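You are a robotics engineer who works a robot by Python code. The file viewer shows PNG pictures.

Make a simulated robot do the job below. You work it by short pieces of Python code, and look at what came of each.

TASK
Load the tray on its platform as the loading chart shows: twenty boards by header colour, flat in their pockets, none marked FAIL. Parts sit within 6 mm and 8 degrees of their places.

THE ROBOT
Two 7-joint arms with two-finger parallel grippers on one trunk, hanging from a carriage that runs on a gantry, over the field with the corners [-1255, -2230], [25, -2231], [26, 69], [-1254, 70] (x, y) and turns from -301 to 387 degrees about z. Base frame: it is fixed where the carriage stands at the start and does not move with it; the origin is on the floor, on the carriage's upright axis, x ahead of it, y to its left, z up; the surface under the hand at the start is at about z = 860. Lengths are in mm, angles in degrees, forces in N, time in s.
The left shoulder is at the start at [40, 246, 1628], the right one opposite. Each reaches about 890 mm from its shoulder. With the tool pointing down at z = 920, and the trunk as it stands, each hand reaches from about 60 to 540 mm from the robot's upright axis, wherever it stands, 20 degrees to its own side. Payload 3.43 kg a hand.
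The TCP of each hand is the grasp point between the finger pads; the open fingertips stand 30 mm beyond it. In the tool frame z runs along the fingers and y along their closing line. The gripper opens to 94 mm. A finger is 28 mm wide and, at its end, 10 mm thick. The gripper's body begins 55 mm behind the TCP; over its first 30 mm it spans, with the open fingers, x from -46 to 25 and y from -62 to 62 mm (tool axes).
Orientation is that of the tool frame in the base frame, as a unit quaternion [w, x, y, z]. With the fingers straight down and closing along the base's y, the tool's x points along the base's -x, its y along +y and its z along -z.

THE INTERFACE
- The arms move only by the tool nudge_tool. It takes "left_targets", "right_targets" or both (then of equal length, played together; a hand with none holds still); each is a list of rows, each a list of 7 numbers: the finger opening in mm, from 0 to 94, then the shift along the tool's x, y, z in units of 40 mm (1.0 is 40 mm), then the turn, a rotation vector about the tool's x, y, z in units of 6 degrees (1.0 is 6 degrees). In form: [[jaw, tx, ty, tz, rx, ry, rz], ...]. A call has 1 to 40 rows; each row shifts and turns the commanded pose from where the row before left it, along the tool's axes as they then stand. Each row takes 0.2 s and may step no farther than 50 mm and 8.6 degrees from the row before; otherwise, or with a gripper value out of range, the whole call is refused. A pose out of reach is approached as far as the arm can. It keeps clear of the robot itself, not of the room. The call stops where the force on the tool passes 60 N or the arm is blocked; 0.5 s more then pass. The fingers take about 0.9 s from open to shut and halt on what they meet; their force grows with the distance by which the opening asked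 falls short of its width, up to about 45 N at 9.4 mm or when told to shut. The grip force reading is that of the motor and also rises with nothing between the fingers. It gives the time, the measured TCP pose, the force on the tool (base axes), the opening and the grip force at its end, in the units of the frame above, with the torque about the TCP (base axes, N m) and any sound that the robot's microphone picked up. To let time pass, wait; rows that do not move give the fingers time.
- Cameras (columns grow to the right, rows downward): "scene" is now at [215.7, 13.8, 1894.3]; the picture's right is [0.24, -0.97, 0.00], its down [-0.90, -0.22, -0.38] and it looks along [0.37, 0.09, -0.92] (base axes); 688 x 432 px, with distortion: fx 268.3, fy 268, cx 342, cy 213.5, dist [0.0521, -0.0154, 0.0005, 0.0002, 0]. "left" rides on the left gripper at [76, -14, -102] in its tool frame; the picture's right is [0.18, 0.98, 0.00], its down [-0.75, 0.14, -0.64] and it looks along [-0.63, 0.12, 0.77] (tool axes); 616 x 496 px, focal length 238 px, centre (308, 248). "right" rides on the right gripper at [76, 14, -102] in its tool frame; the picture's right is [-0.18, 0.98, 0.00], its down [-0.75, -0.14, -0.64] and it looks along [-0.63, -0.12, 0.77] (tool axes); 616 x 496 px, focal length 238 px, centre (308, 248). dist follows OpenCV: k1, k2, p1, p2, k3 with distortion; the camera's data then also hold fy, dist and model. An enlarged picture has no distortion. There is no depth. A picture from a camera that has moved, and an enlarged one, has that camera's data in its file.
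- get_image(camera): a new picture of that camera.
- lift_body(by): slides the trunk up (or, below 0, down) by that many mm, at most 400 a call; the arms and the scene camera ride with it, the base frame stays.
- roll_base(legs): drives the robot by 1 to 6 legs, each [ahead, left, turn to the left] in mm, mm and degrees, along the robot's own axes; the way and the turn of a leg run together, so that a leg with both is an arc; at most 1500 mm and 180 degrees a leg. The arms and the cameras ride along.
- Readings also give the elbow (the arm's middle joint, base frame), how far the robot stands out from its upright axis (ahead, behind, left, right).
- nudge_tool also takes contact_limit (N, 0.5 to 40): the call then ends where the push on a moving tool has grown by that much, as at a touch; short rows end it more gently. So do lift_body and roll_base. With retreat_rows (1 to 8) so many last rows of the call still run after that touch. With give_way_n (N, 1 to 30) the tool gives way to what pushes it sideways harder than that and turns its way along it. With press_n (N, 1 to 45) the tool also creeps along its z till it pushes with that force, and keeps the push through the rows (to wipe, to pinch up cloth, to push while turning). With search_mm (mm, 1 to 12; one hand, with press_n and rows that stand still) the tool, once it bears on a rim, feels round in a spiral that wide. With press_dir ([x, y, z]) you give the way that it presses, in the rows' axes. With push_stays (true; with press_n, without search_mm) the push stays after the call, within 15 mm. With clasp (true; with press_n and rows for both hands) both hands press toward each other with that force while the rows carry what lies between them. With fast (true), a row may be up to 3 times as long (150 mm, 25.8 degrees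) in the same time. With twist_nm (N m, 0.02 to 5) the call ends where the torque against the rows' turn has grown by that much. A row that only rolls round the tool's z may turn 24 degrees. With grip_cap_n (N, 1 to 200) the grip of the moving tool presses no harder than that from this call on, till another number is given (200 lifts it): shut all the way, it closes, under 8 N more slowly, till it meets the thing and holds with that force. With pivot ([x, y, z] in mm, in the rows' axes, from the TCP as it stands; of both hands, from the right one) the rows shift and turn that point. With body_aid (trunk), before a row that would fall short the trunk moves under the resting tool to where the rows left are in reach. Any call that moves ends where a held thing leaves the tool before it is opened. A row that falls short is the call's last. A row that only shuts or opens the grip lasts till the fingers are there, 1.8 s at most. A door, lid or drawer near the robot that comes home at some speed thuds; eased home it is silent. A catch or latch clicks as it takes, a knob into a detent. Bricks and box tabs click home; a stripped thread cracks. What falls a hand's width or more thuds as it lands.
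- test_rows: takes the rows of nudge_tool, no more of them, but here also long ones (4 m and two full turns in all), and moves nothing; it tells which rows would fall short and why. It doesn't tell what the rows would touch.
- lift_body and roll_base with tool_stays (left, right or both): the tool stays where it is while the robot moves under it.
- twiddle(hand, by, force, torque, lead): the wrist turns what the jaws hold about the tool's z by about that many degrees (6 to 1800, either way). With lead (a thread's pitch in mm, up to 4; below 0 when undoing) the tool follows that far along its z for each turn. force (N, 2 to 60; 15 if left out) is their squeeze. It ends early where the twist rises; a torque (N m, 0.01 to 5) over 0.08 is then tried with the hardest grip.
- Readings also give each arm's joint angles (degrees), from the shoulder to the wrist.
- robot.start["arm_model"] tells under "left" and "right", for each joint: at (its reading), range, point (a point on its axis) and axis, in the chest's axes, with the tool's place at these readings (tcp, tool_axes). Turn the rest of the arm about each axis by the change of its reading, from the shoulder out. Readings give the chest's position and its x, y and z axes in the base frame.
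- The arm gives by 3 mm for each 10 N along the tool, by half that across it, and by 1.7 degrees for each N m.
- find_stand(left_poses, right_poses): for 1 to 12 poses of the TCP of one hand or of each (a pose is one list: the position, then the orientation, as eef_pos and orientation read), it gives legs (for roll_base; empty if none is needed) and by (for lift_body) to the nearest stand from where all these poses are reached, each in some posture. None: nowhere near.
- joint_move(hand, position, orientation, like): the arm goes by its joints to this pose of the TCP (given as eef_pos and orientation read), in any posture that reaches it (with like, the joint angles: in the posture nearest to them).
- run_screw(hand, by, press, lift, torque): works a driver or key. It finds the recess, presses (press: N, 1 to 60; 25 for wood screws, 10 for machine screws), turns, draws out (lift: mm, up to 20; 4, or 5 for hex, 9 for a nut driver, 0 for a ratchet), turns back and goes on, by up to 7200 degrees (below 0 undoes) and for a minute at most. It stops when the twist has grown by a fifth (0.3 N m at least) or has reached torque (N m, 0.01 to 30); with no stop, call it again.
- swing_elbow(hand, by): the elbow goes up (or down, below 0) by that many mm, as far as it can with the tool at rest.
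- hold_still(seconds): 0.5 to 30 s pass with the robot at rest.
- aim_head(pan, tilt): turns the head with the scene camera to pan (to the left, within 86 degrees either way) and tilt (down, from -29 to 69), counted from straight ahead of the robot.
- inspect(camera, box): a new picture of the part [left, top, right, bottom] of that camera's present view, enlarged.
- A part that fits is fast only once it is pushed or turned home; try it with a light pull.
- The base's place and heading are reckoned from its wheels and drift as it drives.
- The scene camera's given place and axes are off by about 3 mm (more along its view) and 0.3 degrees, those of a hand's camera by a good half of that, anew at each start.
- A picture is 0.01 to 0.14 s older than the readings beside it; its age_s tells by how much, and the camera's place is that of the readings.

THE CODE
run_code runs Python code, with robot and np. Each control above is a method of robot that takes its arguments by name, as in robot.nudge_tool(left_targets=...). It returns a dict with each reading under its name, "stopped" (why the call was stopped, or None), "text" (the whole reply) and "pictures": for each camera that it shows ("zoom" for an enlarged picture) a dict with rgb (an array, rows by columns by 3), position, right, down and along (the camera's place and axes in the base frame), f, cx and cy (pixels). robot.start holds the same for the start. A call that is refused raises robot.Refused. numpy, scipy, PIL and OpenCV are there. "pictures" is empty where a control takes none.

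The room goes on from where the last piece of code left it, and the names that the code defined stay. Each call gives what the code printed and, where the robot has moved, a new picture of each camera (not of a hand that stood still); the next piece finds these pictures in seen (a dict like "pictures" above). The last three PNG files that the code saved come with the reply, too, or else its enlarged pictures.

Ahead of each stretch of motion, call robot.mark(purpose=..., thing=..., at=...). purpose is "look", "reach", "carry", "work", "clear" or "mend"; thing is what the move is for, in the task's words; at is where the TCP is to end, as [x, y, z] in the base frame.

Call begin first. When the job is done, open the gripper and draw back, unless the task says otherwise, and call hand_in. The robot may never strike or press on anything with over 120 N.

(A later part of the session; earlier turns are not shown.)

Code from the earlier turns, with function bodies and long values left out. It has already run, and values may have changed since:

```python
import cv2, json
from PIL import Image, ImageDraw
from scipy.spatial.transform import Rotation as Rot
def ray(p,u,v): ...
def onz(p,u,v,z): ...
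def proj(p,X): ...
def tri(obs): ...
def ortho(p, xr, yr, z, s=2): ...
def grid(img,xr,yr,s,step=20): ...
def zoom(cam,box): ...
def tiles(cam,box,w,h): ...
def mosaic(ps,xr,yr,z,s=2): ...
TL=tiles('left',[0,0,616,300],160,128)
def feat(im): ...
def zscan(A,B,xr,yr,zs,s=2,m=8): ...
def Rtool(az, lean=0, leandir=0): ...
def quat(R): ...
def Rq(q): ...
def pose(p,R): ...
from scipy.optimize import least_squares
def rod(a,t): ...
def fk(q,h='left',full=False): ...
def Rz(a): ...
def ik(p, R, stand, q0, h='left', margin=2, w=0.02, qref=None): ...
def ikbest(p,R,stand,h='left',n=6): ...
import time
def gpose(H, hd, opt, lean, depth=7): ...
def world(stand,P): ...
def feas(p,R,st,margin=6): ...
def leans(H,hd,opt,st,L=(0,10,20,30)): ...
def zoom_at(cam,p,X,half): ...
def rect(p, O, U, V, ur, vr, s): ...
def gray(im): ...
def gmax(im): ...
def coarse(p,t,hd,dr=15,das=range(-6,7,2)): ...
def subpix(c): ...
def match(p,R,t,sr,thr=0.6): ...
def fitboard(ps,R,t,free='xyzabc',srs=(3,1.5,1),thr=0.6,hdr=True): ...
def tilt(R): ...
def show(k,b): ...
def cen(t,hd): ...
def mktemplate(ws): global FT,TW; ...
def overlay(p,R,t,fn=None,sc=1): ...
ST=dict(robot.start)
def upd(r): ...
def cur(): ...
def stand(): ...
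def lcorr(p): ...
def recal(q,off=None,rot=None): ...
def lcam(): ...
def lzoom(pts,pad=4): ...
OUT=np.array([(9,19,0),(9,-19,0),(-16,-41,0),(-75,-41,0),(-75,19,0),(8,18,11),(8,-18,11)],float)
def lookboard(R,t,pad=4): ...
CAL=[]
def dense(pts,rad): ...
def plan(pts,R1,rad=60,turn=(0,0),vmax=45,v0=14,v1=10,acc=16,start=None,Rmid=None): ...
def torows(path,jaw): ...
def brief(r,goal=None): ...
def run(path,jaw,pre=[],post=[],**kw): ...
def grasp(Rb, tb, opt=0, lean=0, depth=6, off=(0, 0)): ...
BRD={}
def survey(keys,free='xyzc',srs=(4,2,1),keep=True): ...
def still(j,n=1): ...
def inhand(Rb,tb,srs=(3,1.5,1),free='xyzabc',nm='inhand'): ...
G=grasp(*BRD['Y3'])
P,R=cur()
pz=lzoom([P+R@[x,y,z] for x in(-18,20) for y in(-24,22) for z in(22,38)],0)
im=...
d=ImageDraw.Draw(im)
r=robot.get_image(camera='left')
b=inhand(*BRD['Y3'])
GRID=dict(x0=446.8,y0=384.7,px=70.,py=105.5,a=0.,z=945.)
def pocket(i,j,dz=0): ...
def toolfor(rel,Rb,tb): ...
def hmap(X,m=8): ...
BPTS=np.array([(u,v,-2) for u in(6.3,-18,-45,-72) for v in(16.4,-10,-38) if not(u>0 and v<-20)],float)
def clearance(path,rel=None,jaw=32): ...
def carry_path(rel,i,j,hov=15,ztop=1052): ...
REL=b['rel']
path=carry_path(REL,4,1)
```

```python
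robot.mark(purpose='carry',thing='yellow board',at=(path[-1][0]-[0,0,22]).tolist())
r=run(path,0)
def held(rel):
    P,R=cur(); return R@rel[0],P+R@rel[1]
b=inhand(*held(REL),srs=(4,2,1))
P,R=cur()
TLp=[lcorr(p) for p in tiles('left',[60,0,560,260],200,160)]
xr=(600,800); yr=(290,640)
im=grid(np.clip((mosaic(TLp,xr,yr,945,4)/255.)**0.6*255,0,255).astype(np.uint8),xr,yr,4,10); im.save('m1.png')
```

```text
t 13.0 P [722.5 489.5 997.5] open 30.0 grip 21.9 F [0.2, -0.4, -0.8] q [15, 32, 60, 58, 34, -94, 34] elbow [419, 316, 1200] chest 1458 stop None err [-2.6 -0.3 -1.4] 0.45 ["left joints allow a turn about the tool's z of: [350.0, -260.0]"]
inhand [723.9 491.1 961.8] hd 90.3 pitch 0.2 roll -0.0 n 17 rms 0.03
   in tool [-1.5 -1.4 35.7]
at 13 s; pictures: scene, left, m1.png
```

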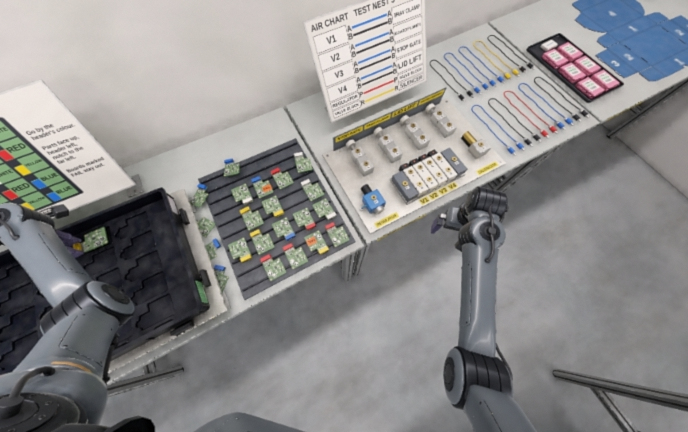

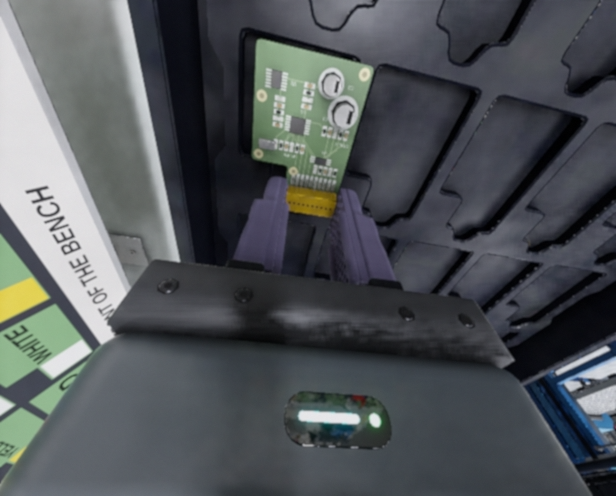

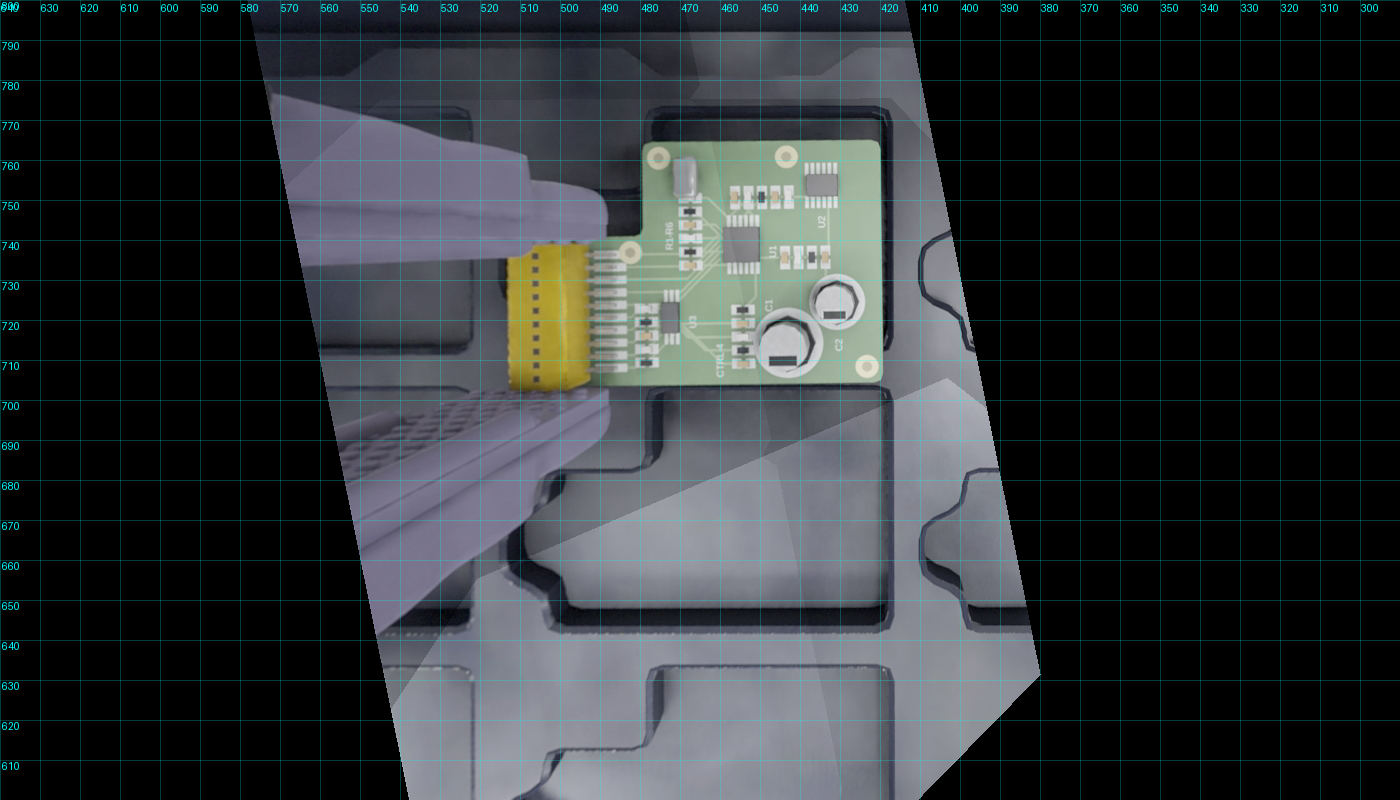

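```python
P,R=cur(); p=b['p']
print('cam in tool',(p['raw']['position']-P)@R, p['raw']['along']@R*100)
for k,bb in CAL[::4]:
    p=bb['obs'][0][0]; print(k,(p['raw']['position']-p['P'])@p['Rt'],p['raw']['along']@p['Rt']*100)
xr=(630,715); yr=(395,525)
pz=lzoom([[x,y,945] for x in xr for y in yr])
im=grid(np.clip((mosaic([pz],xr,yr,945,11)/255.)**0.6*255,0,255).astype(np.uint8),xr,yr,11,5); im.save('m1.png')
SC=robot.get_image(camera='scene')['pictures']['scene']
Rb,tb=b['R'],b['t']
zs=zoom_at('scene',SC,cen(tb,90),60); mx,t1,h1=coarse(zs,tb,90,10); show('scene: held',fitboard([zs],Rz(h1),t1,'xyzc'))
for k in('Y1','W1','Y2','R1'):
    Rb,tb=BRD[k]; zs=zoom_at('scene',SC,tb+Rb@[-33,-11,0],55); show('scene '+k,fitboard([zs],Rb,tb,'xyzc',srs=(6,3,1))); print('     hand',tb)
TS_=tiles('scene',[0,180,230,380],114,72)
xr=(400,800); yr=(220,640)
grid(np.clip((mosaic(TS_,xr,yr,945,2.5)/255.)**0.6*255,0,255).astype(np.uint8),xr,yr,2.5,20).save('m2.png')
```

```text
cam in tool [  75.2  -14.8 -102.8] [-63.2  11.9  76.5]
W1 [  77.7  -14.5 -101.7] [-63.1  12.   76.6]
Y2 [  77.7  -14.5 -101.7] [-63.1  12.   76.6]
U4 [  77.7  -14.5 -101.7] [-63.1  12.   76.6]
Y2 [  76.4  -16.  -104.2] [-63.3  12.   76.5]
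W4 [  76.4  -16.  -104.2] [-63.3  12.   76.5]
scene: held [727.  491.  956.5] hd 90.1 pitch 0.0 roll 0.0 n 16 rms 0.13
scene Y1 [667.6  51.8 870.3] hd -0.3 pitch 0.0 roll 0.0 n 18 rms 0.04
     hand [661.5  50.4 876.8]
scene W1 [694.9  30.7 871.7] hd 179.1 pitch 0.0 roll 0.0 n 18 rms 0.04
     hand [691.6  29.3 877.3]
scene Y2 [601.2 -44.6 871.2] hd 178.4 pitch 0.0 roll 0.0 n 18 rms 0.03
     hand [598.5 -45.6 876.1]
scene R1 [761.5 -99.5 870.2] hd 1.4 pitch 0.0 roll 0.0 n 18 rms 0.05
     hand [ 757.3 -100.9  876.6]
at 13 s; pictures: m1.png, m2.png
```

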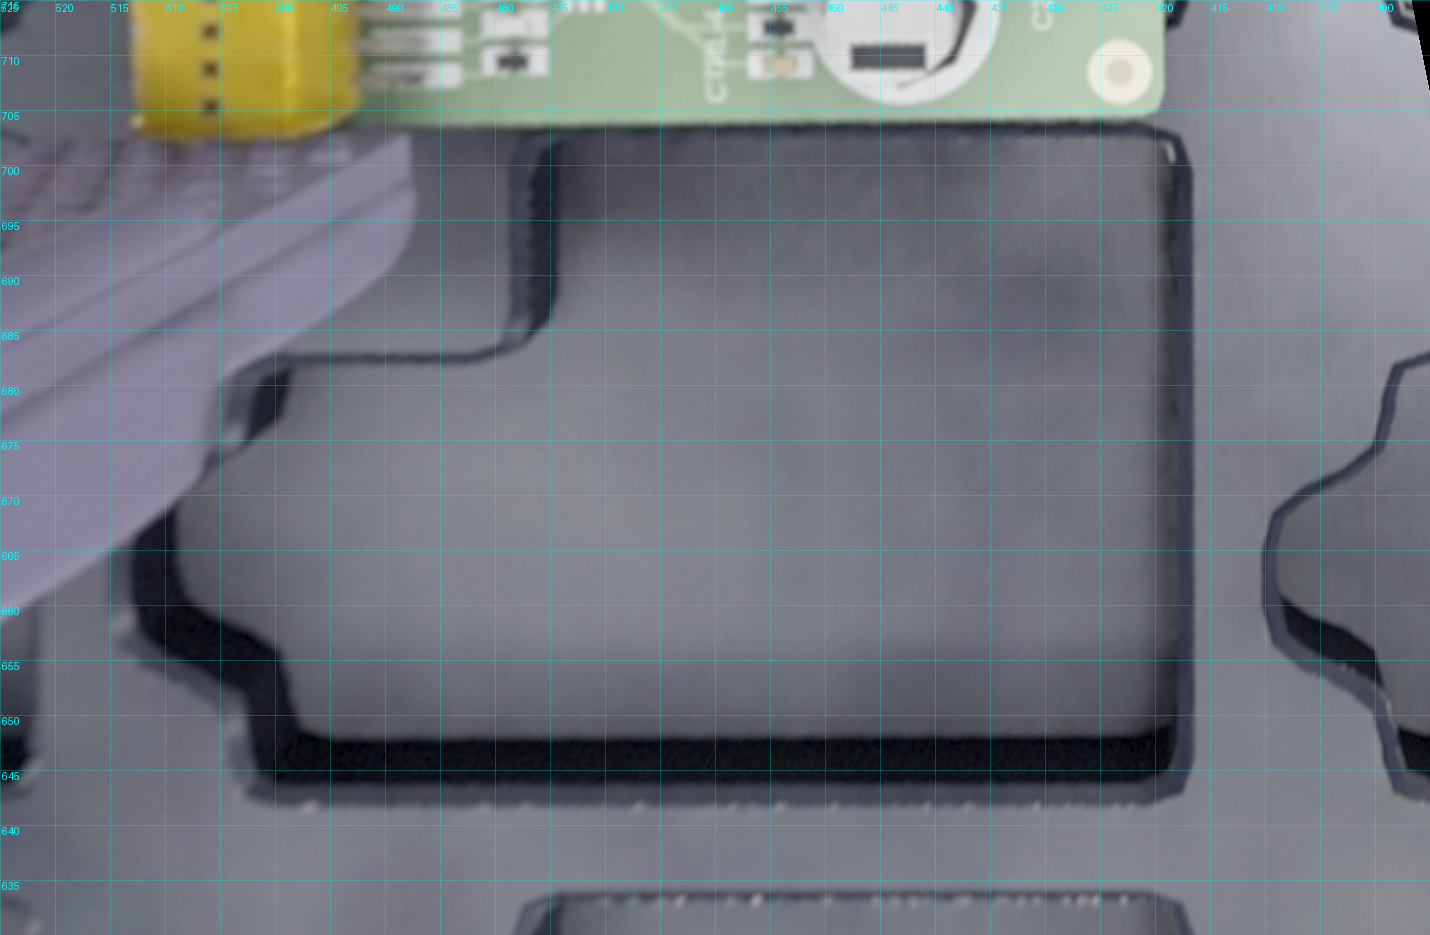

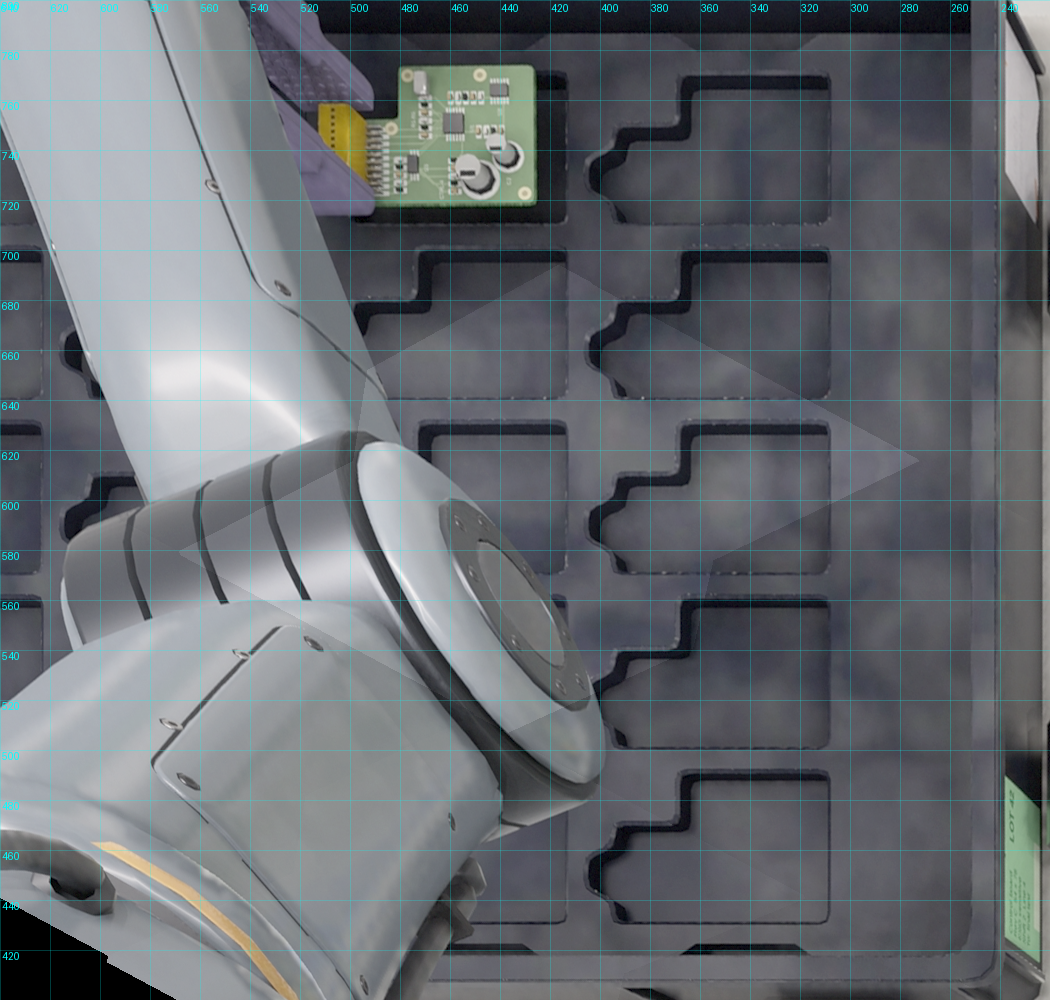

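```python
from scipy.ndimage import map_coordinates
from scipy.optimize import minimize
# hand-eye test: which reading is steadier
def he(hyp,data):
    keys=sorted({k for k,_ in data})
    def f(x):
        e=[]; W={}
        for k,bb in data:
            p=bb['obs'][0][0]; C=np.array([p['right'],p['down'],p['along']]).T; tc=C.T@(bb['t']-p['position'])
            if hyp=='cam':
                C0=np.array([p['raw'][n] for n in('right','down','along')]).T; o=p['raw']['position']+p['Rt']@x[:3]
            else:
                C0=p['Rt']@np.array([[.1841,.9829,0],[-.7533,.1411,-.6424],[-.6314,.1182,.7663]]).T; o=p['P']+p['Rt']@(np.array([76.4,-14.6,-102.5])+x[:3])
            W.setdefault(k,[]).append(o+Rot.from_rotvec(p['Rt']@np.radians(x[3:6])).as_matrix()@C0@tc)
        for k,v in W.items(): e+=list((np.array(v)-np.mean(v,0)).ravel())
        return np.r_[e,0.5*(x[:3]-[-3.9,-.1,1.8]),2*x[3:6]]
    s=least_squares(f,np.r_[-3.9,-.1,1.8,0,0,0]); print(hyp,np.round(s.x,2).tolist(),'rms',np.sqrt(np.mean(s.fun[:-6]**2)))
he('cam',CAL); he('eef',CAL)
SEG=[((-71.7,-35),(-71.7,14),(-1,0)),((-69,16.3),(3,16.3),(0,1)),((-69,-37.7),(-21,-37.7),(0,-1)),((-18.5,-35),(-18.5,-25),(1,0)),((-9,-16.4),(3,-16.4),(0,-1))]
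EP=[];EN=[]
for a_,b_,n_ in SEG:
    a_,b_=np.array(a_),np.array(b_); n=int(np.linalg.norm(b_-a_)/2)+1
    for s in np.linspace(0,1,n): EP.append(np.r_[a_+(b_-a_)*s,0]); EN.append(np.r_[n_,0])
EP=np.array(EP);EN=np.array(EN,float)
def occl(p,heldp=None,jaw=32):
    H,W=p['rgb'].shape[:2]; m=np.zeros((H,W),np.uint8); P,R=p['Ptrue'],p['Rt']
    def hull(X):
        uv=proj(p,X); cv2.fillConvexPoly(m,cv2.convexHull(np.clip(uv,-2e4,2e4).astype(np.int32)),1)
    for sy in(-1,1): hull(np.array([(x,sy*(jaw/2+y),z) for x in(-17,17) for y,z in((-2,32),(13,32),(24,0),(28,-55),(-4,-55))])@R.T+P)
    hull(np.array([(x,y,z) for x in(-48,27) for y in(-70,70) for z in(-52,-70)])@R.T+P)
    if heldp is not None: hull(np.vstack([OUT,OUT-[0,0,3]])@heldp[0].T+heldp[1])
    return m
def fitgrid(ps,ijs,heldp=None,jaw=32,rng_=7,fn=None):
    R0,c0=pocket(*ijs[0]); X0=[];N=[];KIND=[]
    for ij in ijs:
        Rp,tp=pocket(*ij)
        for kind,(o,dz) in enumerate(((4.1,0),(2.6,-1.5),(2.6,-8))):
            X=(EP+EN*o+[0,0,dz])@Rp.T+tp; n=EN@Rp.T
            k=np.ones(len(X),bool) if kind==0 else ((X-ps[0]['position'])*n).sum(1)>12
            X0.append(X[k]);N.append(n[k]);KIND.append(np.full(k.sum(),kind))
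    X0=np.vstack(X0);N=np.vstack(N);KIND=np.concatenate(KIND); used=np.zeros(len(X0),bool); sets=[]
    for p in ps:
        m=cv2.dilate(occl(p,heldp,jaw),np.ones((15,15),np.uint8)); H,W=m.shape; uv=proj(p,X0)
        ok=(uv[:,0]>25)&(uv[:,0]<W-25)&(uv[:,1]>25)&(uv[:,1]<H-25)&~used&((X0-p['position'])@p['along']>30)
        ok[ok]=m[uv[ok,1].astype(int),uv[ok,0].astype(int)]==0; used|=ok
        if ok.sum(): sets.append((p,cv2.GaussianBlur(np.log(gray(p['rgb'])+6),(0,0),1.0),ok))
    def tf(x,X): return (X-c0)@Rz(x[3]).T+c0+x[:3]
    def score(x,h):
        s=0
        for p,g,ok in sets:
            X=tf(x,X0[ok]); a=proj(p,X+N[ok]*h); b_=proj(p,X-N[ok]*h)
            d=map_coordinates(g,[a[:,1],a[:,0]],order=1,mode='nearest')-map_coordinates(g,[b_[:,1],b_[:,0]],order=1,mode='nearest')
            kd=KIND[ok]; v=np.where(kd==0,np.maximum(d,-.6*d),np.where(kd==1,d,-d)); s+=np.tanh(v/.35).sum()
        return s/used.sum()
    gs=np.arange(-rng_,rng_+.1,.7)
    best=max(((score(np.array([dx,dy,0,0.]),.8),dx,dy) for dx in gs for dy in gs))
    x=np.array([best[1],best[2],0,0.])
    for h in(.8,.45):
        x=minimize(lambda x:-score(x,h),x,method='Nelder-Mead',options=dict(initial_simplex=np.vstack([x,x+np.diag([.5,.5,1,.3])]),xatol=.02,fatol=1e-4)).x
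    sc=score(x,.45); print('grid d',np.round(x,2).tolist(),'score %.2f'%sc,'n',used.sum())
    Rp,tp=Rz(x[3])@R0,c0+x[:3]
    if fn:
        xr=(tp[0]-100,tp[0]+120); yr=(tp[1]-150,tp[1]+60); s=4
        im=Image.fromarray(np.clip((mosaic(ps,xr,yr,tp[2],s)/255.)**0.6*255,0,255).astype(np.uint8)); d=ImageDraw.Draw(im)
        for X in tf(x,X0[used&(KIND==0)]): d.point(((yr[1]-X[1])*s,(xr[1]-X[0])*s),fill=(255,0,0))
        im.save(fn)
    return Rp,tp,sc
for p in TLp: p['Ptrue']=p['position']-p['Rt']@[72.5,-14.7,-100.7]
GRID.update(x0=452.,y0=387.)
t=time.time(); pk=fitgrid(TLp,[(4,1),(3,1),(2,1),(3,0),(4,0),(2,0)],(b['R'],b['t']),fn='m1.png',rng_=4); print(pk[1],time.time()-t)
```

```text
cam [-2.19, -1.61, 1.81, -0.17, -0.34, -0.0] rms 0.22668622540351263
eef [-5.92, -0.65, 1.81, -0.55, 0.11, 0.07] rms 0.6950492347427375
grid d [-0.23, 0.39, -0.18, 0.15] score 0.86 n 386
[731.8 492.9 944.8] 0.9281508922576904
at 13 s; pictures: m1.png
```

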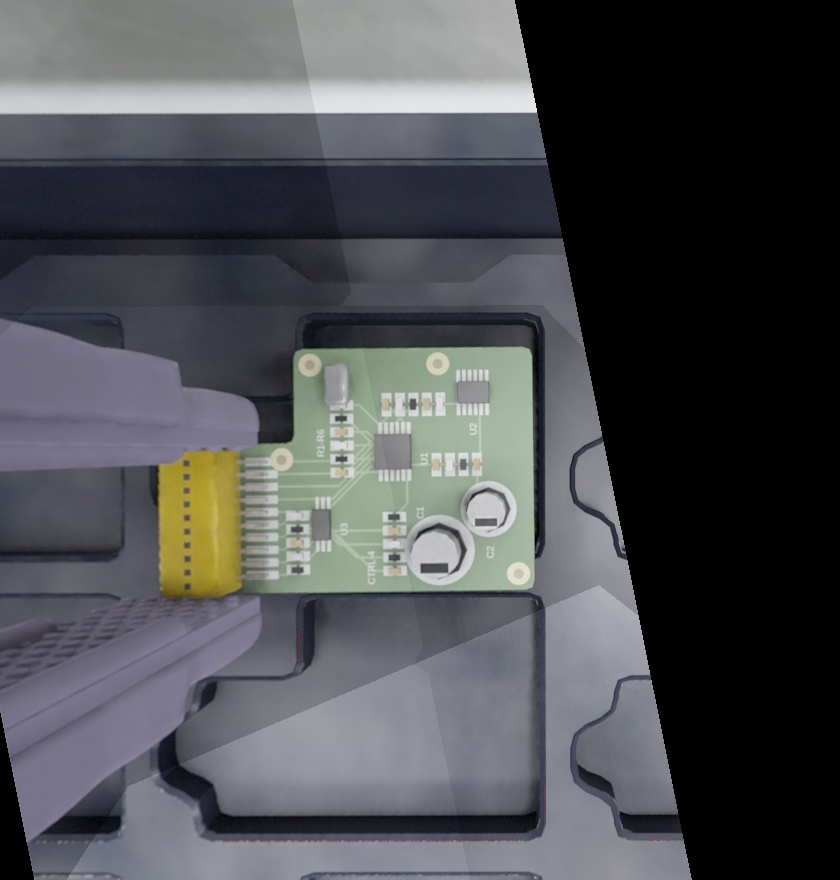

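```python
views={}
for p in [bb['obs'][0][0] for _,bb in CAL]+[TLp[0]]: views[tuple(p['raw']['position'])]=p
Cs=[p['Rt'].T@np.array([p['raw'][n] for n in('right','down','along')]).T for p in views.values()]
CT=Rot.from_matrix(Cs).mean().as_matrix(); print(np.round(CT.T,4).tolist())
CPOS=np.array([72.5,-14.7,-100.7]); CAMOFF=np.array([-3.9,-0.1,1.8])
NOW={}
def camtool(p):
    C=Rot.from_matrix(np.array([p[n] for n in('right','down','along')]).T).as_matrix(); R=C@CT.T
    return np.array(p['position'])+R@(CAMOFF-CPOS),R
def sense():
    p=robot.get_image(camera='left')['pictures']['left']; NOW['P'],NOW['R']=camtool(p); NOW['full']=lcorr(p)
def cur(): return NOW['P'].copy(),NOW['R'].copy()
def lcorr(p):
    P,R=camtool(p); q=dict(p); q['raw']={k:np.array(p[k]) for k in('position','right','down','along')}; q['P']=q['Ptrue']=P; q['Rt']=R
    return recal(q)
def lcam(): return NOW['full']
def run(path,jaw,pre=[],post=[],**kw):
    rows=pre+torows(path,jaw)+post
    r=upd(robot.nudge_tool(left_targets=rows,**kw)); sense(); brief(r,path[-1]); return r
_brief=brief
def brief(r,goal=None):
    P,R=cur(); s='t %.1f P %s open %.1f grip %.1f F %s q %s elbow z %d chest %.0f stop %s'%(r['clock'],P,r['left_opening'],r['left_grip_force'],r['left_ft_force'],np.round(r['left_joint angles']).astype(int).tolist(),r['left_elbow'][2],r['chest position'][2],r['stopped'])
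    if goal is not None: s+=' err %s %.2f'%(P-goal[0],np.degrees(Rot.from_matrix(R.T@goal[1]).magnitude()))
    extra=[l for l in r['text'].split('\n') if not any(l.startswith(k) for k in('clock','left_','right_','trunk travel','robot x','stands out','chest','head pan','left joints allow'))]
    print(s,extra if extra else '')
sense(); print(cur()[0],ST['left_eef_pos'])
def seepocket(i,j,heldp,jaw=32,fn=None,rng_=6):
    ps=[lcorr(p) for p in tiles('left',[60,0,560,260],200,160)]
    ijs=[(i,j)]+[(a,c) for a in range(max(0,i-2),min(5,i+3)) for c in range(max(0,j-1),min(4,j+2)) if(a,c)!=(i,j)]
    return fitgrid(ps,ijs,heldp,jaw,fn=fn,rng_=rng_)
def fingerlow(P,R,jaw=32):
    return (np.array([(x,y*(jaw/2+d),30.2) for x in(-13.8,13.8) for y in(-1,1) for d in(0,8)])@R.T+P)[:,2].min()
def lower_path(rel,pk,gap=1.2,jaw=32):
    Rp,tp=pk[:2]; T=toolfor(rel,Rp,tp+[0,0,-6+.4]); dz=max(0,tp[2]+gap-fingerlow(*T,jaw)); E=T[0]+[0,0,dz]
    print('board above floor at release %.1f'%(dz+.4)); P,R=cur()
    zm=min(P[2]-2,T[0][2]+15)
    return plan([[E[0],E[1],zm],E],T[1],rad=5,turn=(0,12),v0=9,v1=5,acc=5)
b=inhand(*held(REL)); REL=b['rel']; pk=seepocket(4,1,(b['R'],b['t'])); print(pk[1])
path=lower_path(REL,pk); print(np.array([p for p,_ in path]))
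r=run(path,0)
b=inhand(*held(REL)); pk=seepocket(4,1,(b['R'],b['t']),fn='m1.png',rng_=2); print('off',b['t']-pk[1],b['hd'])
```

```text
[[0.185, 0.9827, -0.0007], [-0.7531, 0.1413, -0.6426], [-0.6314, 0.1194, 0.7662]]
[722.7 490.8 997.9] [722.5, 489.5, 997.5]
inhand [722.5 491.  960.4] hd 90.3 pitch 0.2 roll -0.0 n 17 rms 0.03
   in tool [-0.1  0.2 37.5]
grid d [-0.8, 0.66, -0.38, 0.59] score 0.63 n 462
[731.2 493.2 944.6]
board above floor at release 0.4
[[722.7 490.8 997.9]
 [727.  491.9 994.7]
 [731.3 493.1 987.6]
 [731.3 493.1 980.3]
 [731.3 493.1 976.5]]
t 14.2 P [730.6 493.3 977.6] open 30.0 grip 21.9 F [-1.2, 0.0, 0.0] q [18, 34, 61, 50, 32, -88, 35] elbow z 1206 chest 1458 stop None err [-0.8  0.3  1.1] 0.40 
inhand [730.4 493.4 940.1] hd 90.2 pitch 0.0 roll 0.1 n 17 rms 0.03
   in tool [-0.1  0.2 37.5]
grid d [-1.44, 0.05, 0.15, -0.1] score 0.81 n 365
off [-0.2  0.9 -5.1] 90.21353811828436
at 14 s; pictures: scene, left, m1.png
```

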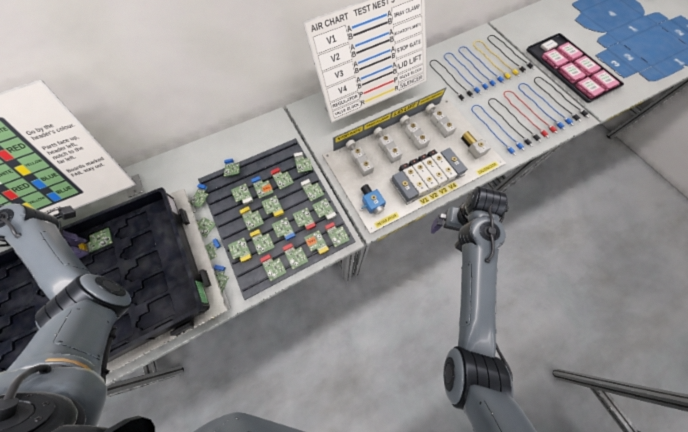

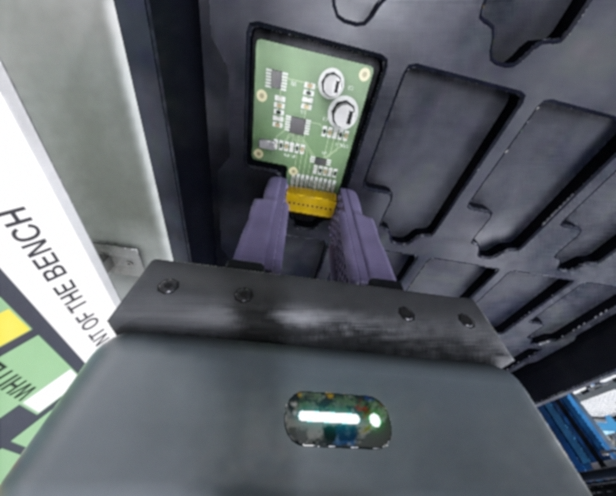

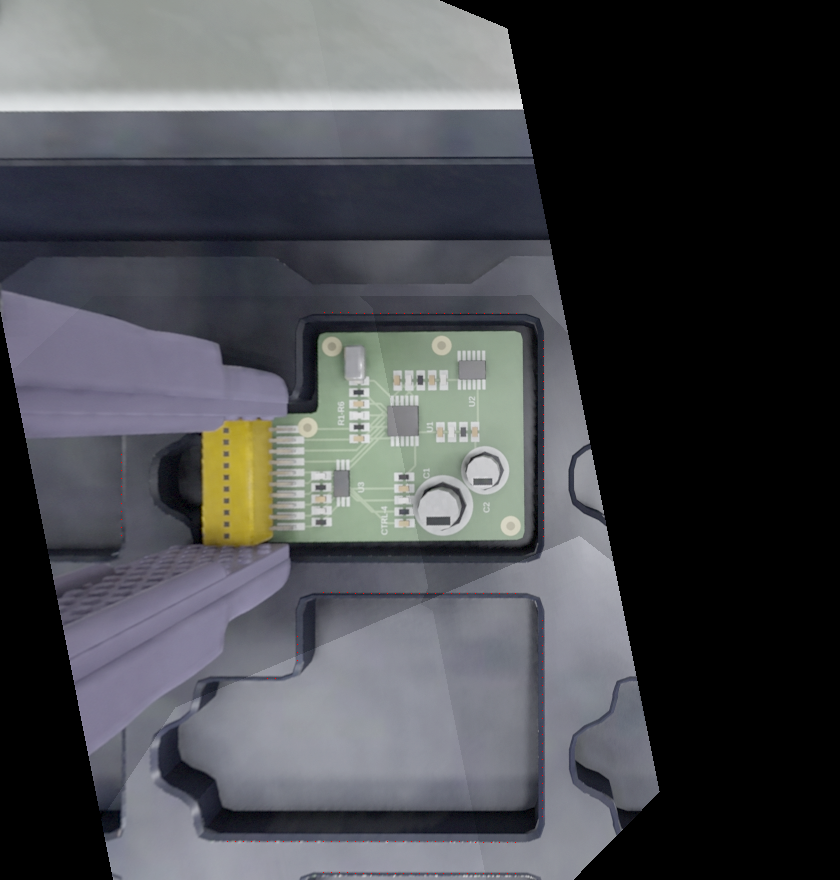

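```python
NAME={'R':'red board','B':'blue board','Y':'yellow board','W':'white board'}
COL={'U1':'B','U2':'B','U4':'B','U3':'W'}
def col(k): return COL.get(k,k[0])
DONE={}
def release(k,i,j,jaw,up=30,fn='m1.png',vec=None):
    hp=held(REL); P,R=cur(); E=P+([0,0,up] if vec is None else vec)
    robot.mark(purpose='clear',thing=NAME[col(k)],at=E.tolist())
    run(plan([E],R,v0=10,v1=14),jaw,pre=still(jaw))
    p=lookboard(*hp,6); b=fitboard([p],hp[0],hp[1]-[0,0,1],srs=(4,2,1)); show('seated',b)
    pk=seepocket(i,j,(b['R'],b['t']) if b else hp,jaw,fn=fn,rng_=3)
    if b: print('   off',b['t']-pk[1],'yaw %.1f'%(b['hd']-90)); DONE[i,j]=(k,b['t']-pk[1],b['hd'],tilt(b['R']))
    return b
GRID.update(x0=451.,y0=387.2)
release('Y3',4,1,40);
```

```text
t 15.9 P [ 731.1  493.8 1006.3] open 40.0 grip 0.1 F [-0.3, 0.2, 0.4] q [16, 34, 59, 56, 34, -94, 35] elbow z 1207 chest 1458 stop None err [ 0.5  0.5 -1.2] 0.06 
seated [731.  494.1 936.4] hd 90.1 pitch 0.0 roll 0.1 n 18 rms 0.03
grid d [0.01, 0.64, -0.08, 0.04] score 0.85 n 514
   off [-0.   0.8 -8.5] yaw 0.1
at 16 s; pictures: scene, left, m1.png
```

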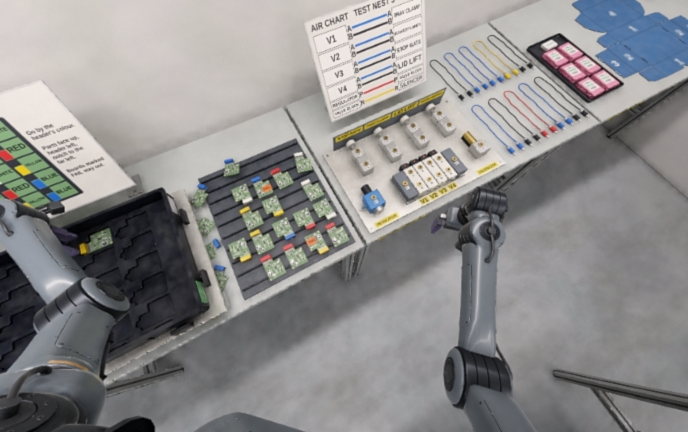

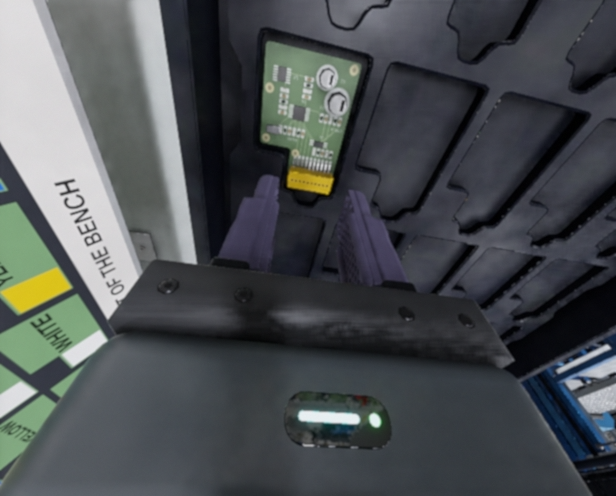

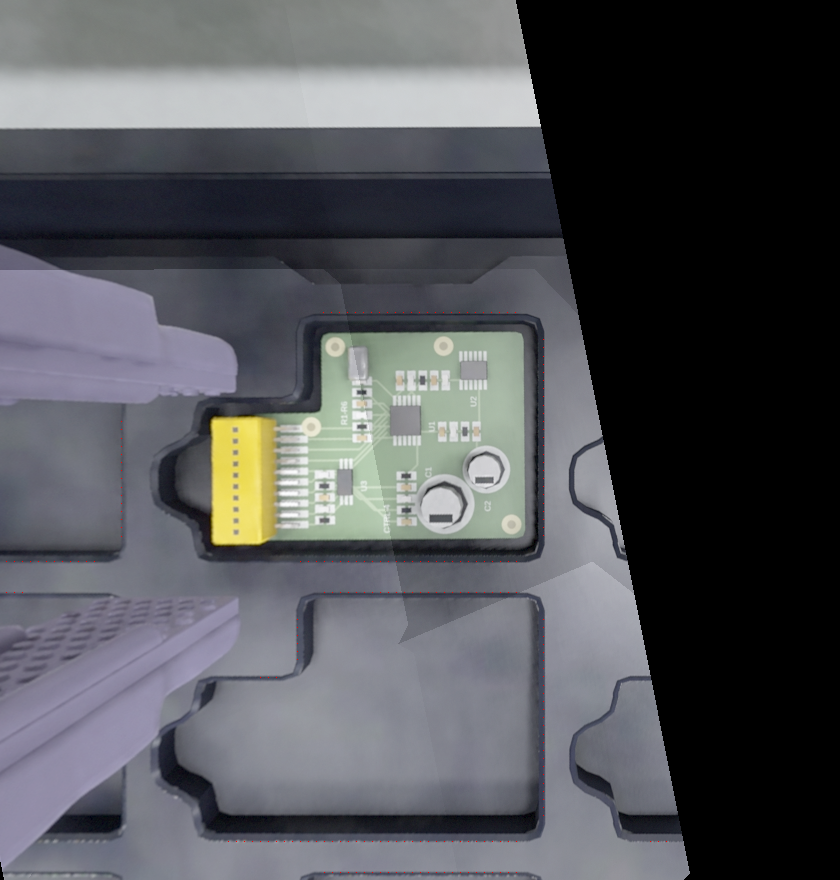

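```python
def pitchfit(ps,ijs,z,heldp,jaw,x0):
    X0=[];N=[];KIND=[];IJ=[]
    for ij in ijs:
        for kind,(o,dz) in enumerate(((4.1,0),(2.85,-1.6),(2.85,-8.6))):
            X=(EP+EN*o+[0,0,dz])@Rz(90).T; n=EN@Rz(90).T; tp=pocket(*ij)[1]
            k=np.ones(len(X),bool) if kind==0 else ((X+tp-ps[0]['position'])*n).sum(1)>12
            X0.append(X[k]);N.append(n[k]);KIND.append(np.full(k.sum(),kind));IJ.append(np.tile(ij,(k.sum(),1)))
    X0=np.vstack(X0);N=np.vstack(N);KIND=np.concatenate(KIND);IJ=np.vstack(IJ)
    def tf(x): return (X0+np.c_[(IJ[:,0]-3)*x[2],(IJ[:,1]-1)*x[3],0*IJ[:,0]])@Rz(x[4]).T+[x[0],x[1],z]
    used=np.zeros(len(X0),bool); sets=[]
    for p in ps:
        m=cv2.dilate(occl(p,heldp,jaw),np.ones((15,15),np.uint8)); H,W=m.shape; uv=proj(p,tf(x0))
        ok=(uv[:,0]>25)&(uv[:,0]<W-25)&(uv[:,1]>25)&(uv[:,1]<H-25)&~used&((tf(x0)-p['position'])@p['along']>30)
        ok[ok]=m[uv[ok,1].astype(int),uv[ok,0].astype(int)]==0; used|=ok
        if ok.sum(): sets.append((p,cv2.GaussianBlur(np.log(gray(p['rgb'])+6),(0,0),1.0),ok))
    def score(x,h):
        s=0; XX=tf(x)
        for p,g,ok in sets:
            X=XX[ok]; a=proj(p,X+N[ok]*h); b_=proj(p,X-N[ok]*h)
            d=map_coordinates(g,[a[:,1],a[:,0]],order=1,mode='nearest')-map_coordinates(g,[b_[:,1],b_[:,0]],order=1,mode='nearest')
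            kd=KIND[ok]; s+=np.tanh(np.where(kd==0,np.maximum(d,-.6*d),np.where(kd==1,d,-d))/.35).sum()
        return s/used.sum()
    x=np.array(x0,float)
    for h in(1.5,.8,.45,.45): x=minimize(lambda x:-score(x,h),x,method='Nelder-Mead',options=dict(initial_simplex=np.vstack([x,x+np.diag([1,1,.4,.4,.2])]),xatol=.01,fatol=1e-5)).x
    print(np.round(x,2).tolist(),score(x,.45),used.sum(),'cam z',ps[0]['position'][2]); return x
ALL=[(i,j) for i in range(5) for j in range(4)]
near=[lcorr(p) for p in tiles('left',[60,0,616,260],200,160)]
far=[lcorr(p) for p in TL]
xa=pitchfit(near,ALL,943.5,(Rz(90),np.array([731,494,936.4])),40,[661,493.3,70.6,106.4,0])
xb=pitchfit(far,ALL,943.5,None,94,[660,494,70.3,106,0])
```

```text
[660.2, 492.65, 70.78, 107.06, 0.07] 0.7612429946216185 670 cam z 1107.0013975895363
[659.07, 493.06, 70.12, 105.9, 0.27] 0.5922202881845621 2723 cam z 1304.4998032119204
at 16 s; pictures: 189_zoom.png, 190_zoom.png, 191_zoom.png
```

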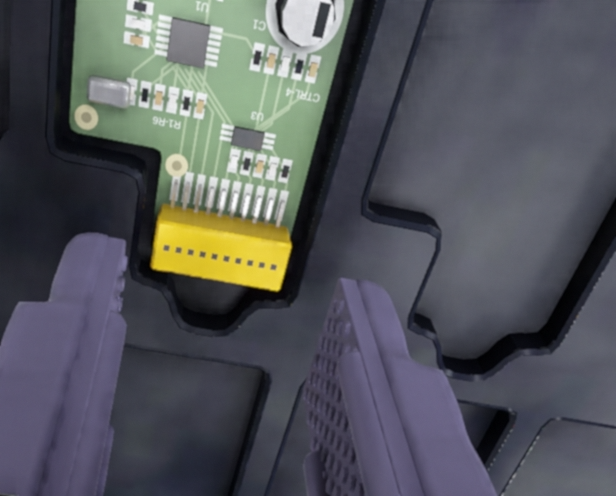

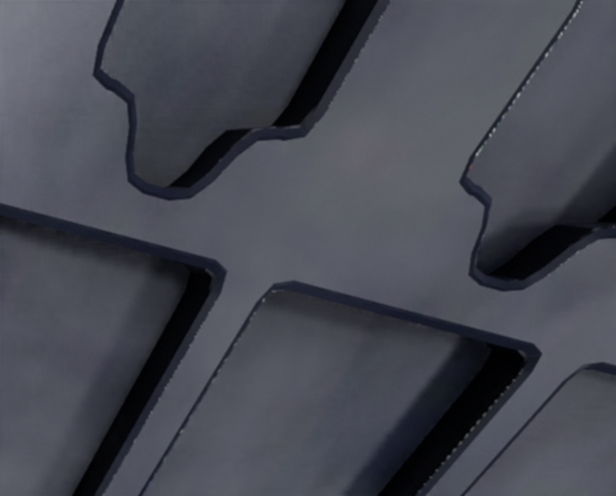

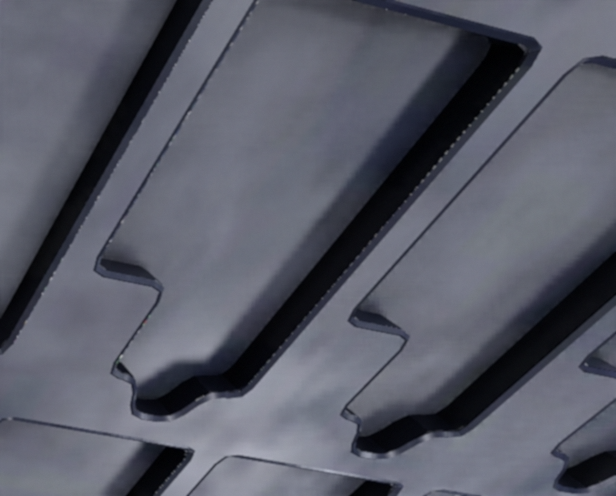

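```python
GRID.update(x0=450.5,y0=387.5)
for k in BRD:
    if k not in('Y3',): BRD[k]=(BRD[k][0],BRD[k][1]+[0,0,-1.3])
def lower_path(rel,pk,gap=1.0,jaw=32):
    Rp,tp=pk[:2]; T=toolfor(rel,Rp,tp+[0,0,-8.5+.5]); dz=max(0,tp[2]+gap-fingerlow(*T,jaw)); E=T[0]+[0,0,dz]
    print('board above floor at release %.1f'%(dz+.5)); P,R=cur()
    zm=min(P[2]-2,T[0][2]+16)
    return plan([[E[0],E[1],zm],E],T[1],rad=5,turn=(0,10),v0=9,v1=5,acc=5)
def reach_path(G,hov=25,ztop=1040,yd=140,Rmid=None):
    P,R=cur(); E=G[0]-G[1][:,2]*hov
    f=lambda y: P[0]+(E[0]-P[0])*np.clip((y-P[1])/(E[1]-P[1]),0,1)
    y1=max(P[1]-90,320); A=E-G[1][:,2]*55
    if E[1]<yd-70: pts=[[f(y1),y1,ztop],[f(yd),yd,ztop],A,E]
    else: pts=[[f(y1),y1,ztop],[A[0],min(A[1],yd),ztop],E]
    return plan(pts,G[1],rad=60,turn=(10,40),v0=18,Rmid=Rmid)
def check(path,jaw,rel=None,skip=(1,2),lim=6):
    c=clearance(path,rel,jaw if jaw else 32); t=robot.test_rows(left_targets=torows(path,jaw))['text']
    ok=min(c[skip[0]:len(c)-skip[1]])>=lim and t.startswith('every row')
    if not ok: print('CHECK',c,t)
    return ok
JAW={0:42,-90:24,180:42}; WID={0:31,-90:12,180:31}
def reach(k,opt=0,lean=0,depth=4.5,**kw):
    G=grasp(*BRD[k],opt,lean,depth); path=reach_path(G,**kw)
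    assert check(path,JAW[opt])
    robot.mark(purpose='reach',thing=NAME[col(k)],at=G[0].tolist()); run(path,JAW[opt])
    R0,t0=BRD[k]; p=lookboard(R0,t0,8); b=fitboard([p],R0,t0,'xyzabc',srs=(6,3,1.5,1)); show(k,b)
    if b: overlay(p,b['R'],b['t'],'m1.png')
    assert b and b['n']>=8 and b['rms']<0.15
    BRD[k]=(b['R'],b['t']); return b
b=reach('Y2',-90)
```

```text
t 19.5 P [601.7 -47.  935.3] open 24.1 grip 0.1 F [0.1, 0.2, 0.0] q [17, 2, -2, 75, 48, -93, 84] elbow z 1143 chest 1458 stop None err [ 3.2 -1.5 -0.8] 0.38 
Y2 [596.5 -45.3 874.6] hd 178.5 pitch 0.2 roll 0.1 n 14 rms 0.03
at 19 s; pictures: scene, left, m1.png
```

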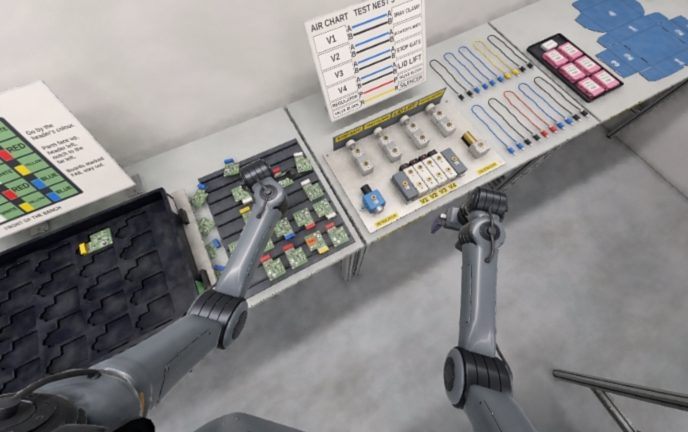

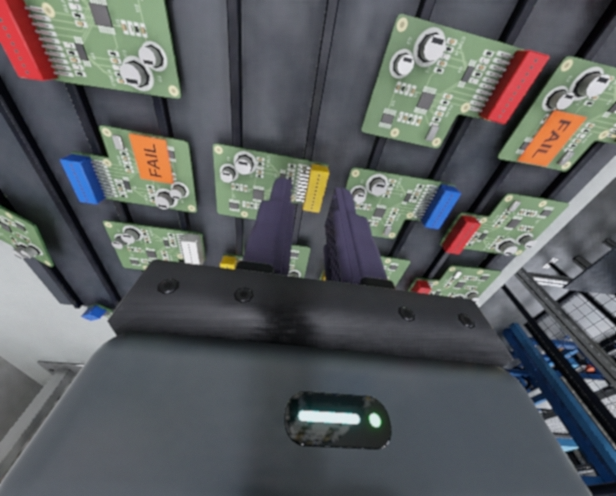

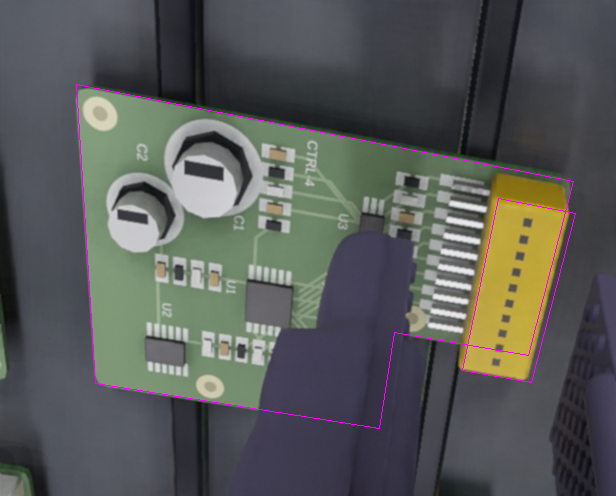

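```python
def grip(k,opt=0,lean=0,depth=4.5,flat=True,off=(0,0),jaw=None):
    global REL
    Rb,tb=BRD[k]; jaw=JAW[opt] if jaw is None else jaw
    if flat: Rb=Rz(np.degrees(np.arctan2(Rb[1,0],Rb[0,0])))
    G=grasp(Rb,tb,opt,lean,depth,off); robot.mark(purpose='reach',thing=NAME[col(k)],at=G[0].tolist())
    path=plan([G[0]-G[1][:,2]*12,G[0]],G[1],rad=8,turn=(0,8),v0=12,v1=6,acc=8)
    r=run(path,jaw,post=still(0),grip_cap_n=25)
    b=inhand(Rb,tb,srs=(4,2,1)); REL=b['rel']
    assert abs(r['left_opening']-WID[opt])<2.5 and b['n']>=7 and b['rms']<.15
    return b
b=grip('Y2',-90); overlay(b['p'],b['R'],b['t'],'m1.png')
path=carry_path(REL,2,0); print(len(path),clearance(path,REL,12),check(path,0,REL))
```

```text
t 21.9 P [596.3 -44.  910.4] open 11.0 grip 21.8 F [-1.0, 0.4, 0.4] q [16, -1, 1, 72, 46, -88, 83] elbow z 1140 chest 1458 stop None err [-0.2  1.3 -0.5] 0.30 
inhand [595.4 -44.1 874.3] hd 178.3 pitch -0.0 roll 0.0 n 15 rms 0.04
   in tool [ 0.1  0.9 36.2]
CHECK [-12, 6, 37, 69, 89, 104, 116, 120, 87, 27, 27, 28, 27, 48, 22, 9] left hand would fall short: row 11, 12, 13, 14 (row 11: the arm would meet the robot's body; short by 12.0 mm and 3.0 degrees; another posture of the arm reaches the last pose; with body_aid the robot looks for a place from which the rows are in reach)
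17 [-12, 6, 37, 69, 89, 104, 116, 120, 87, 27, 27, 28, 27, 48, 22, 9] False
at 22 s; pictures: scene, left, m1.png
```

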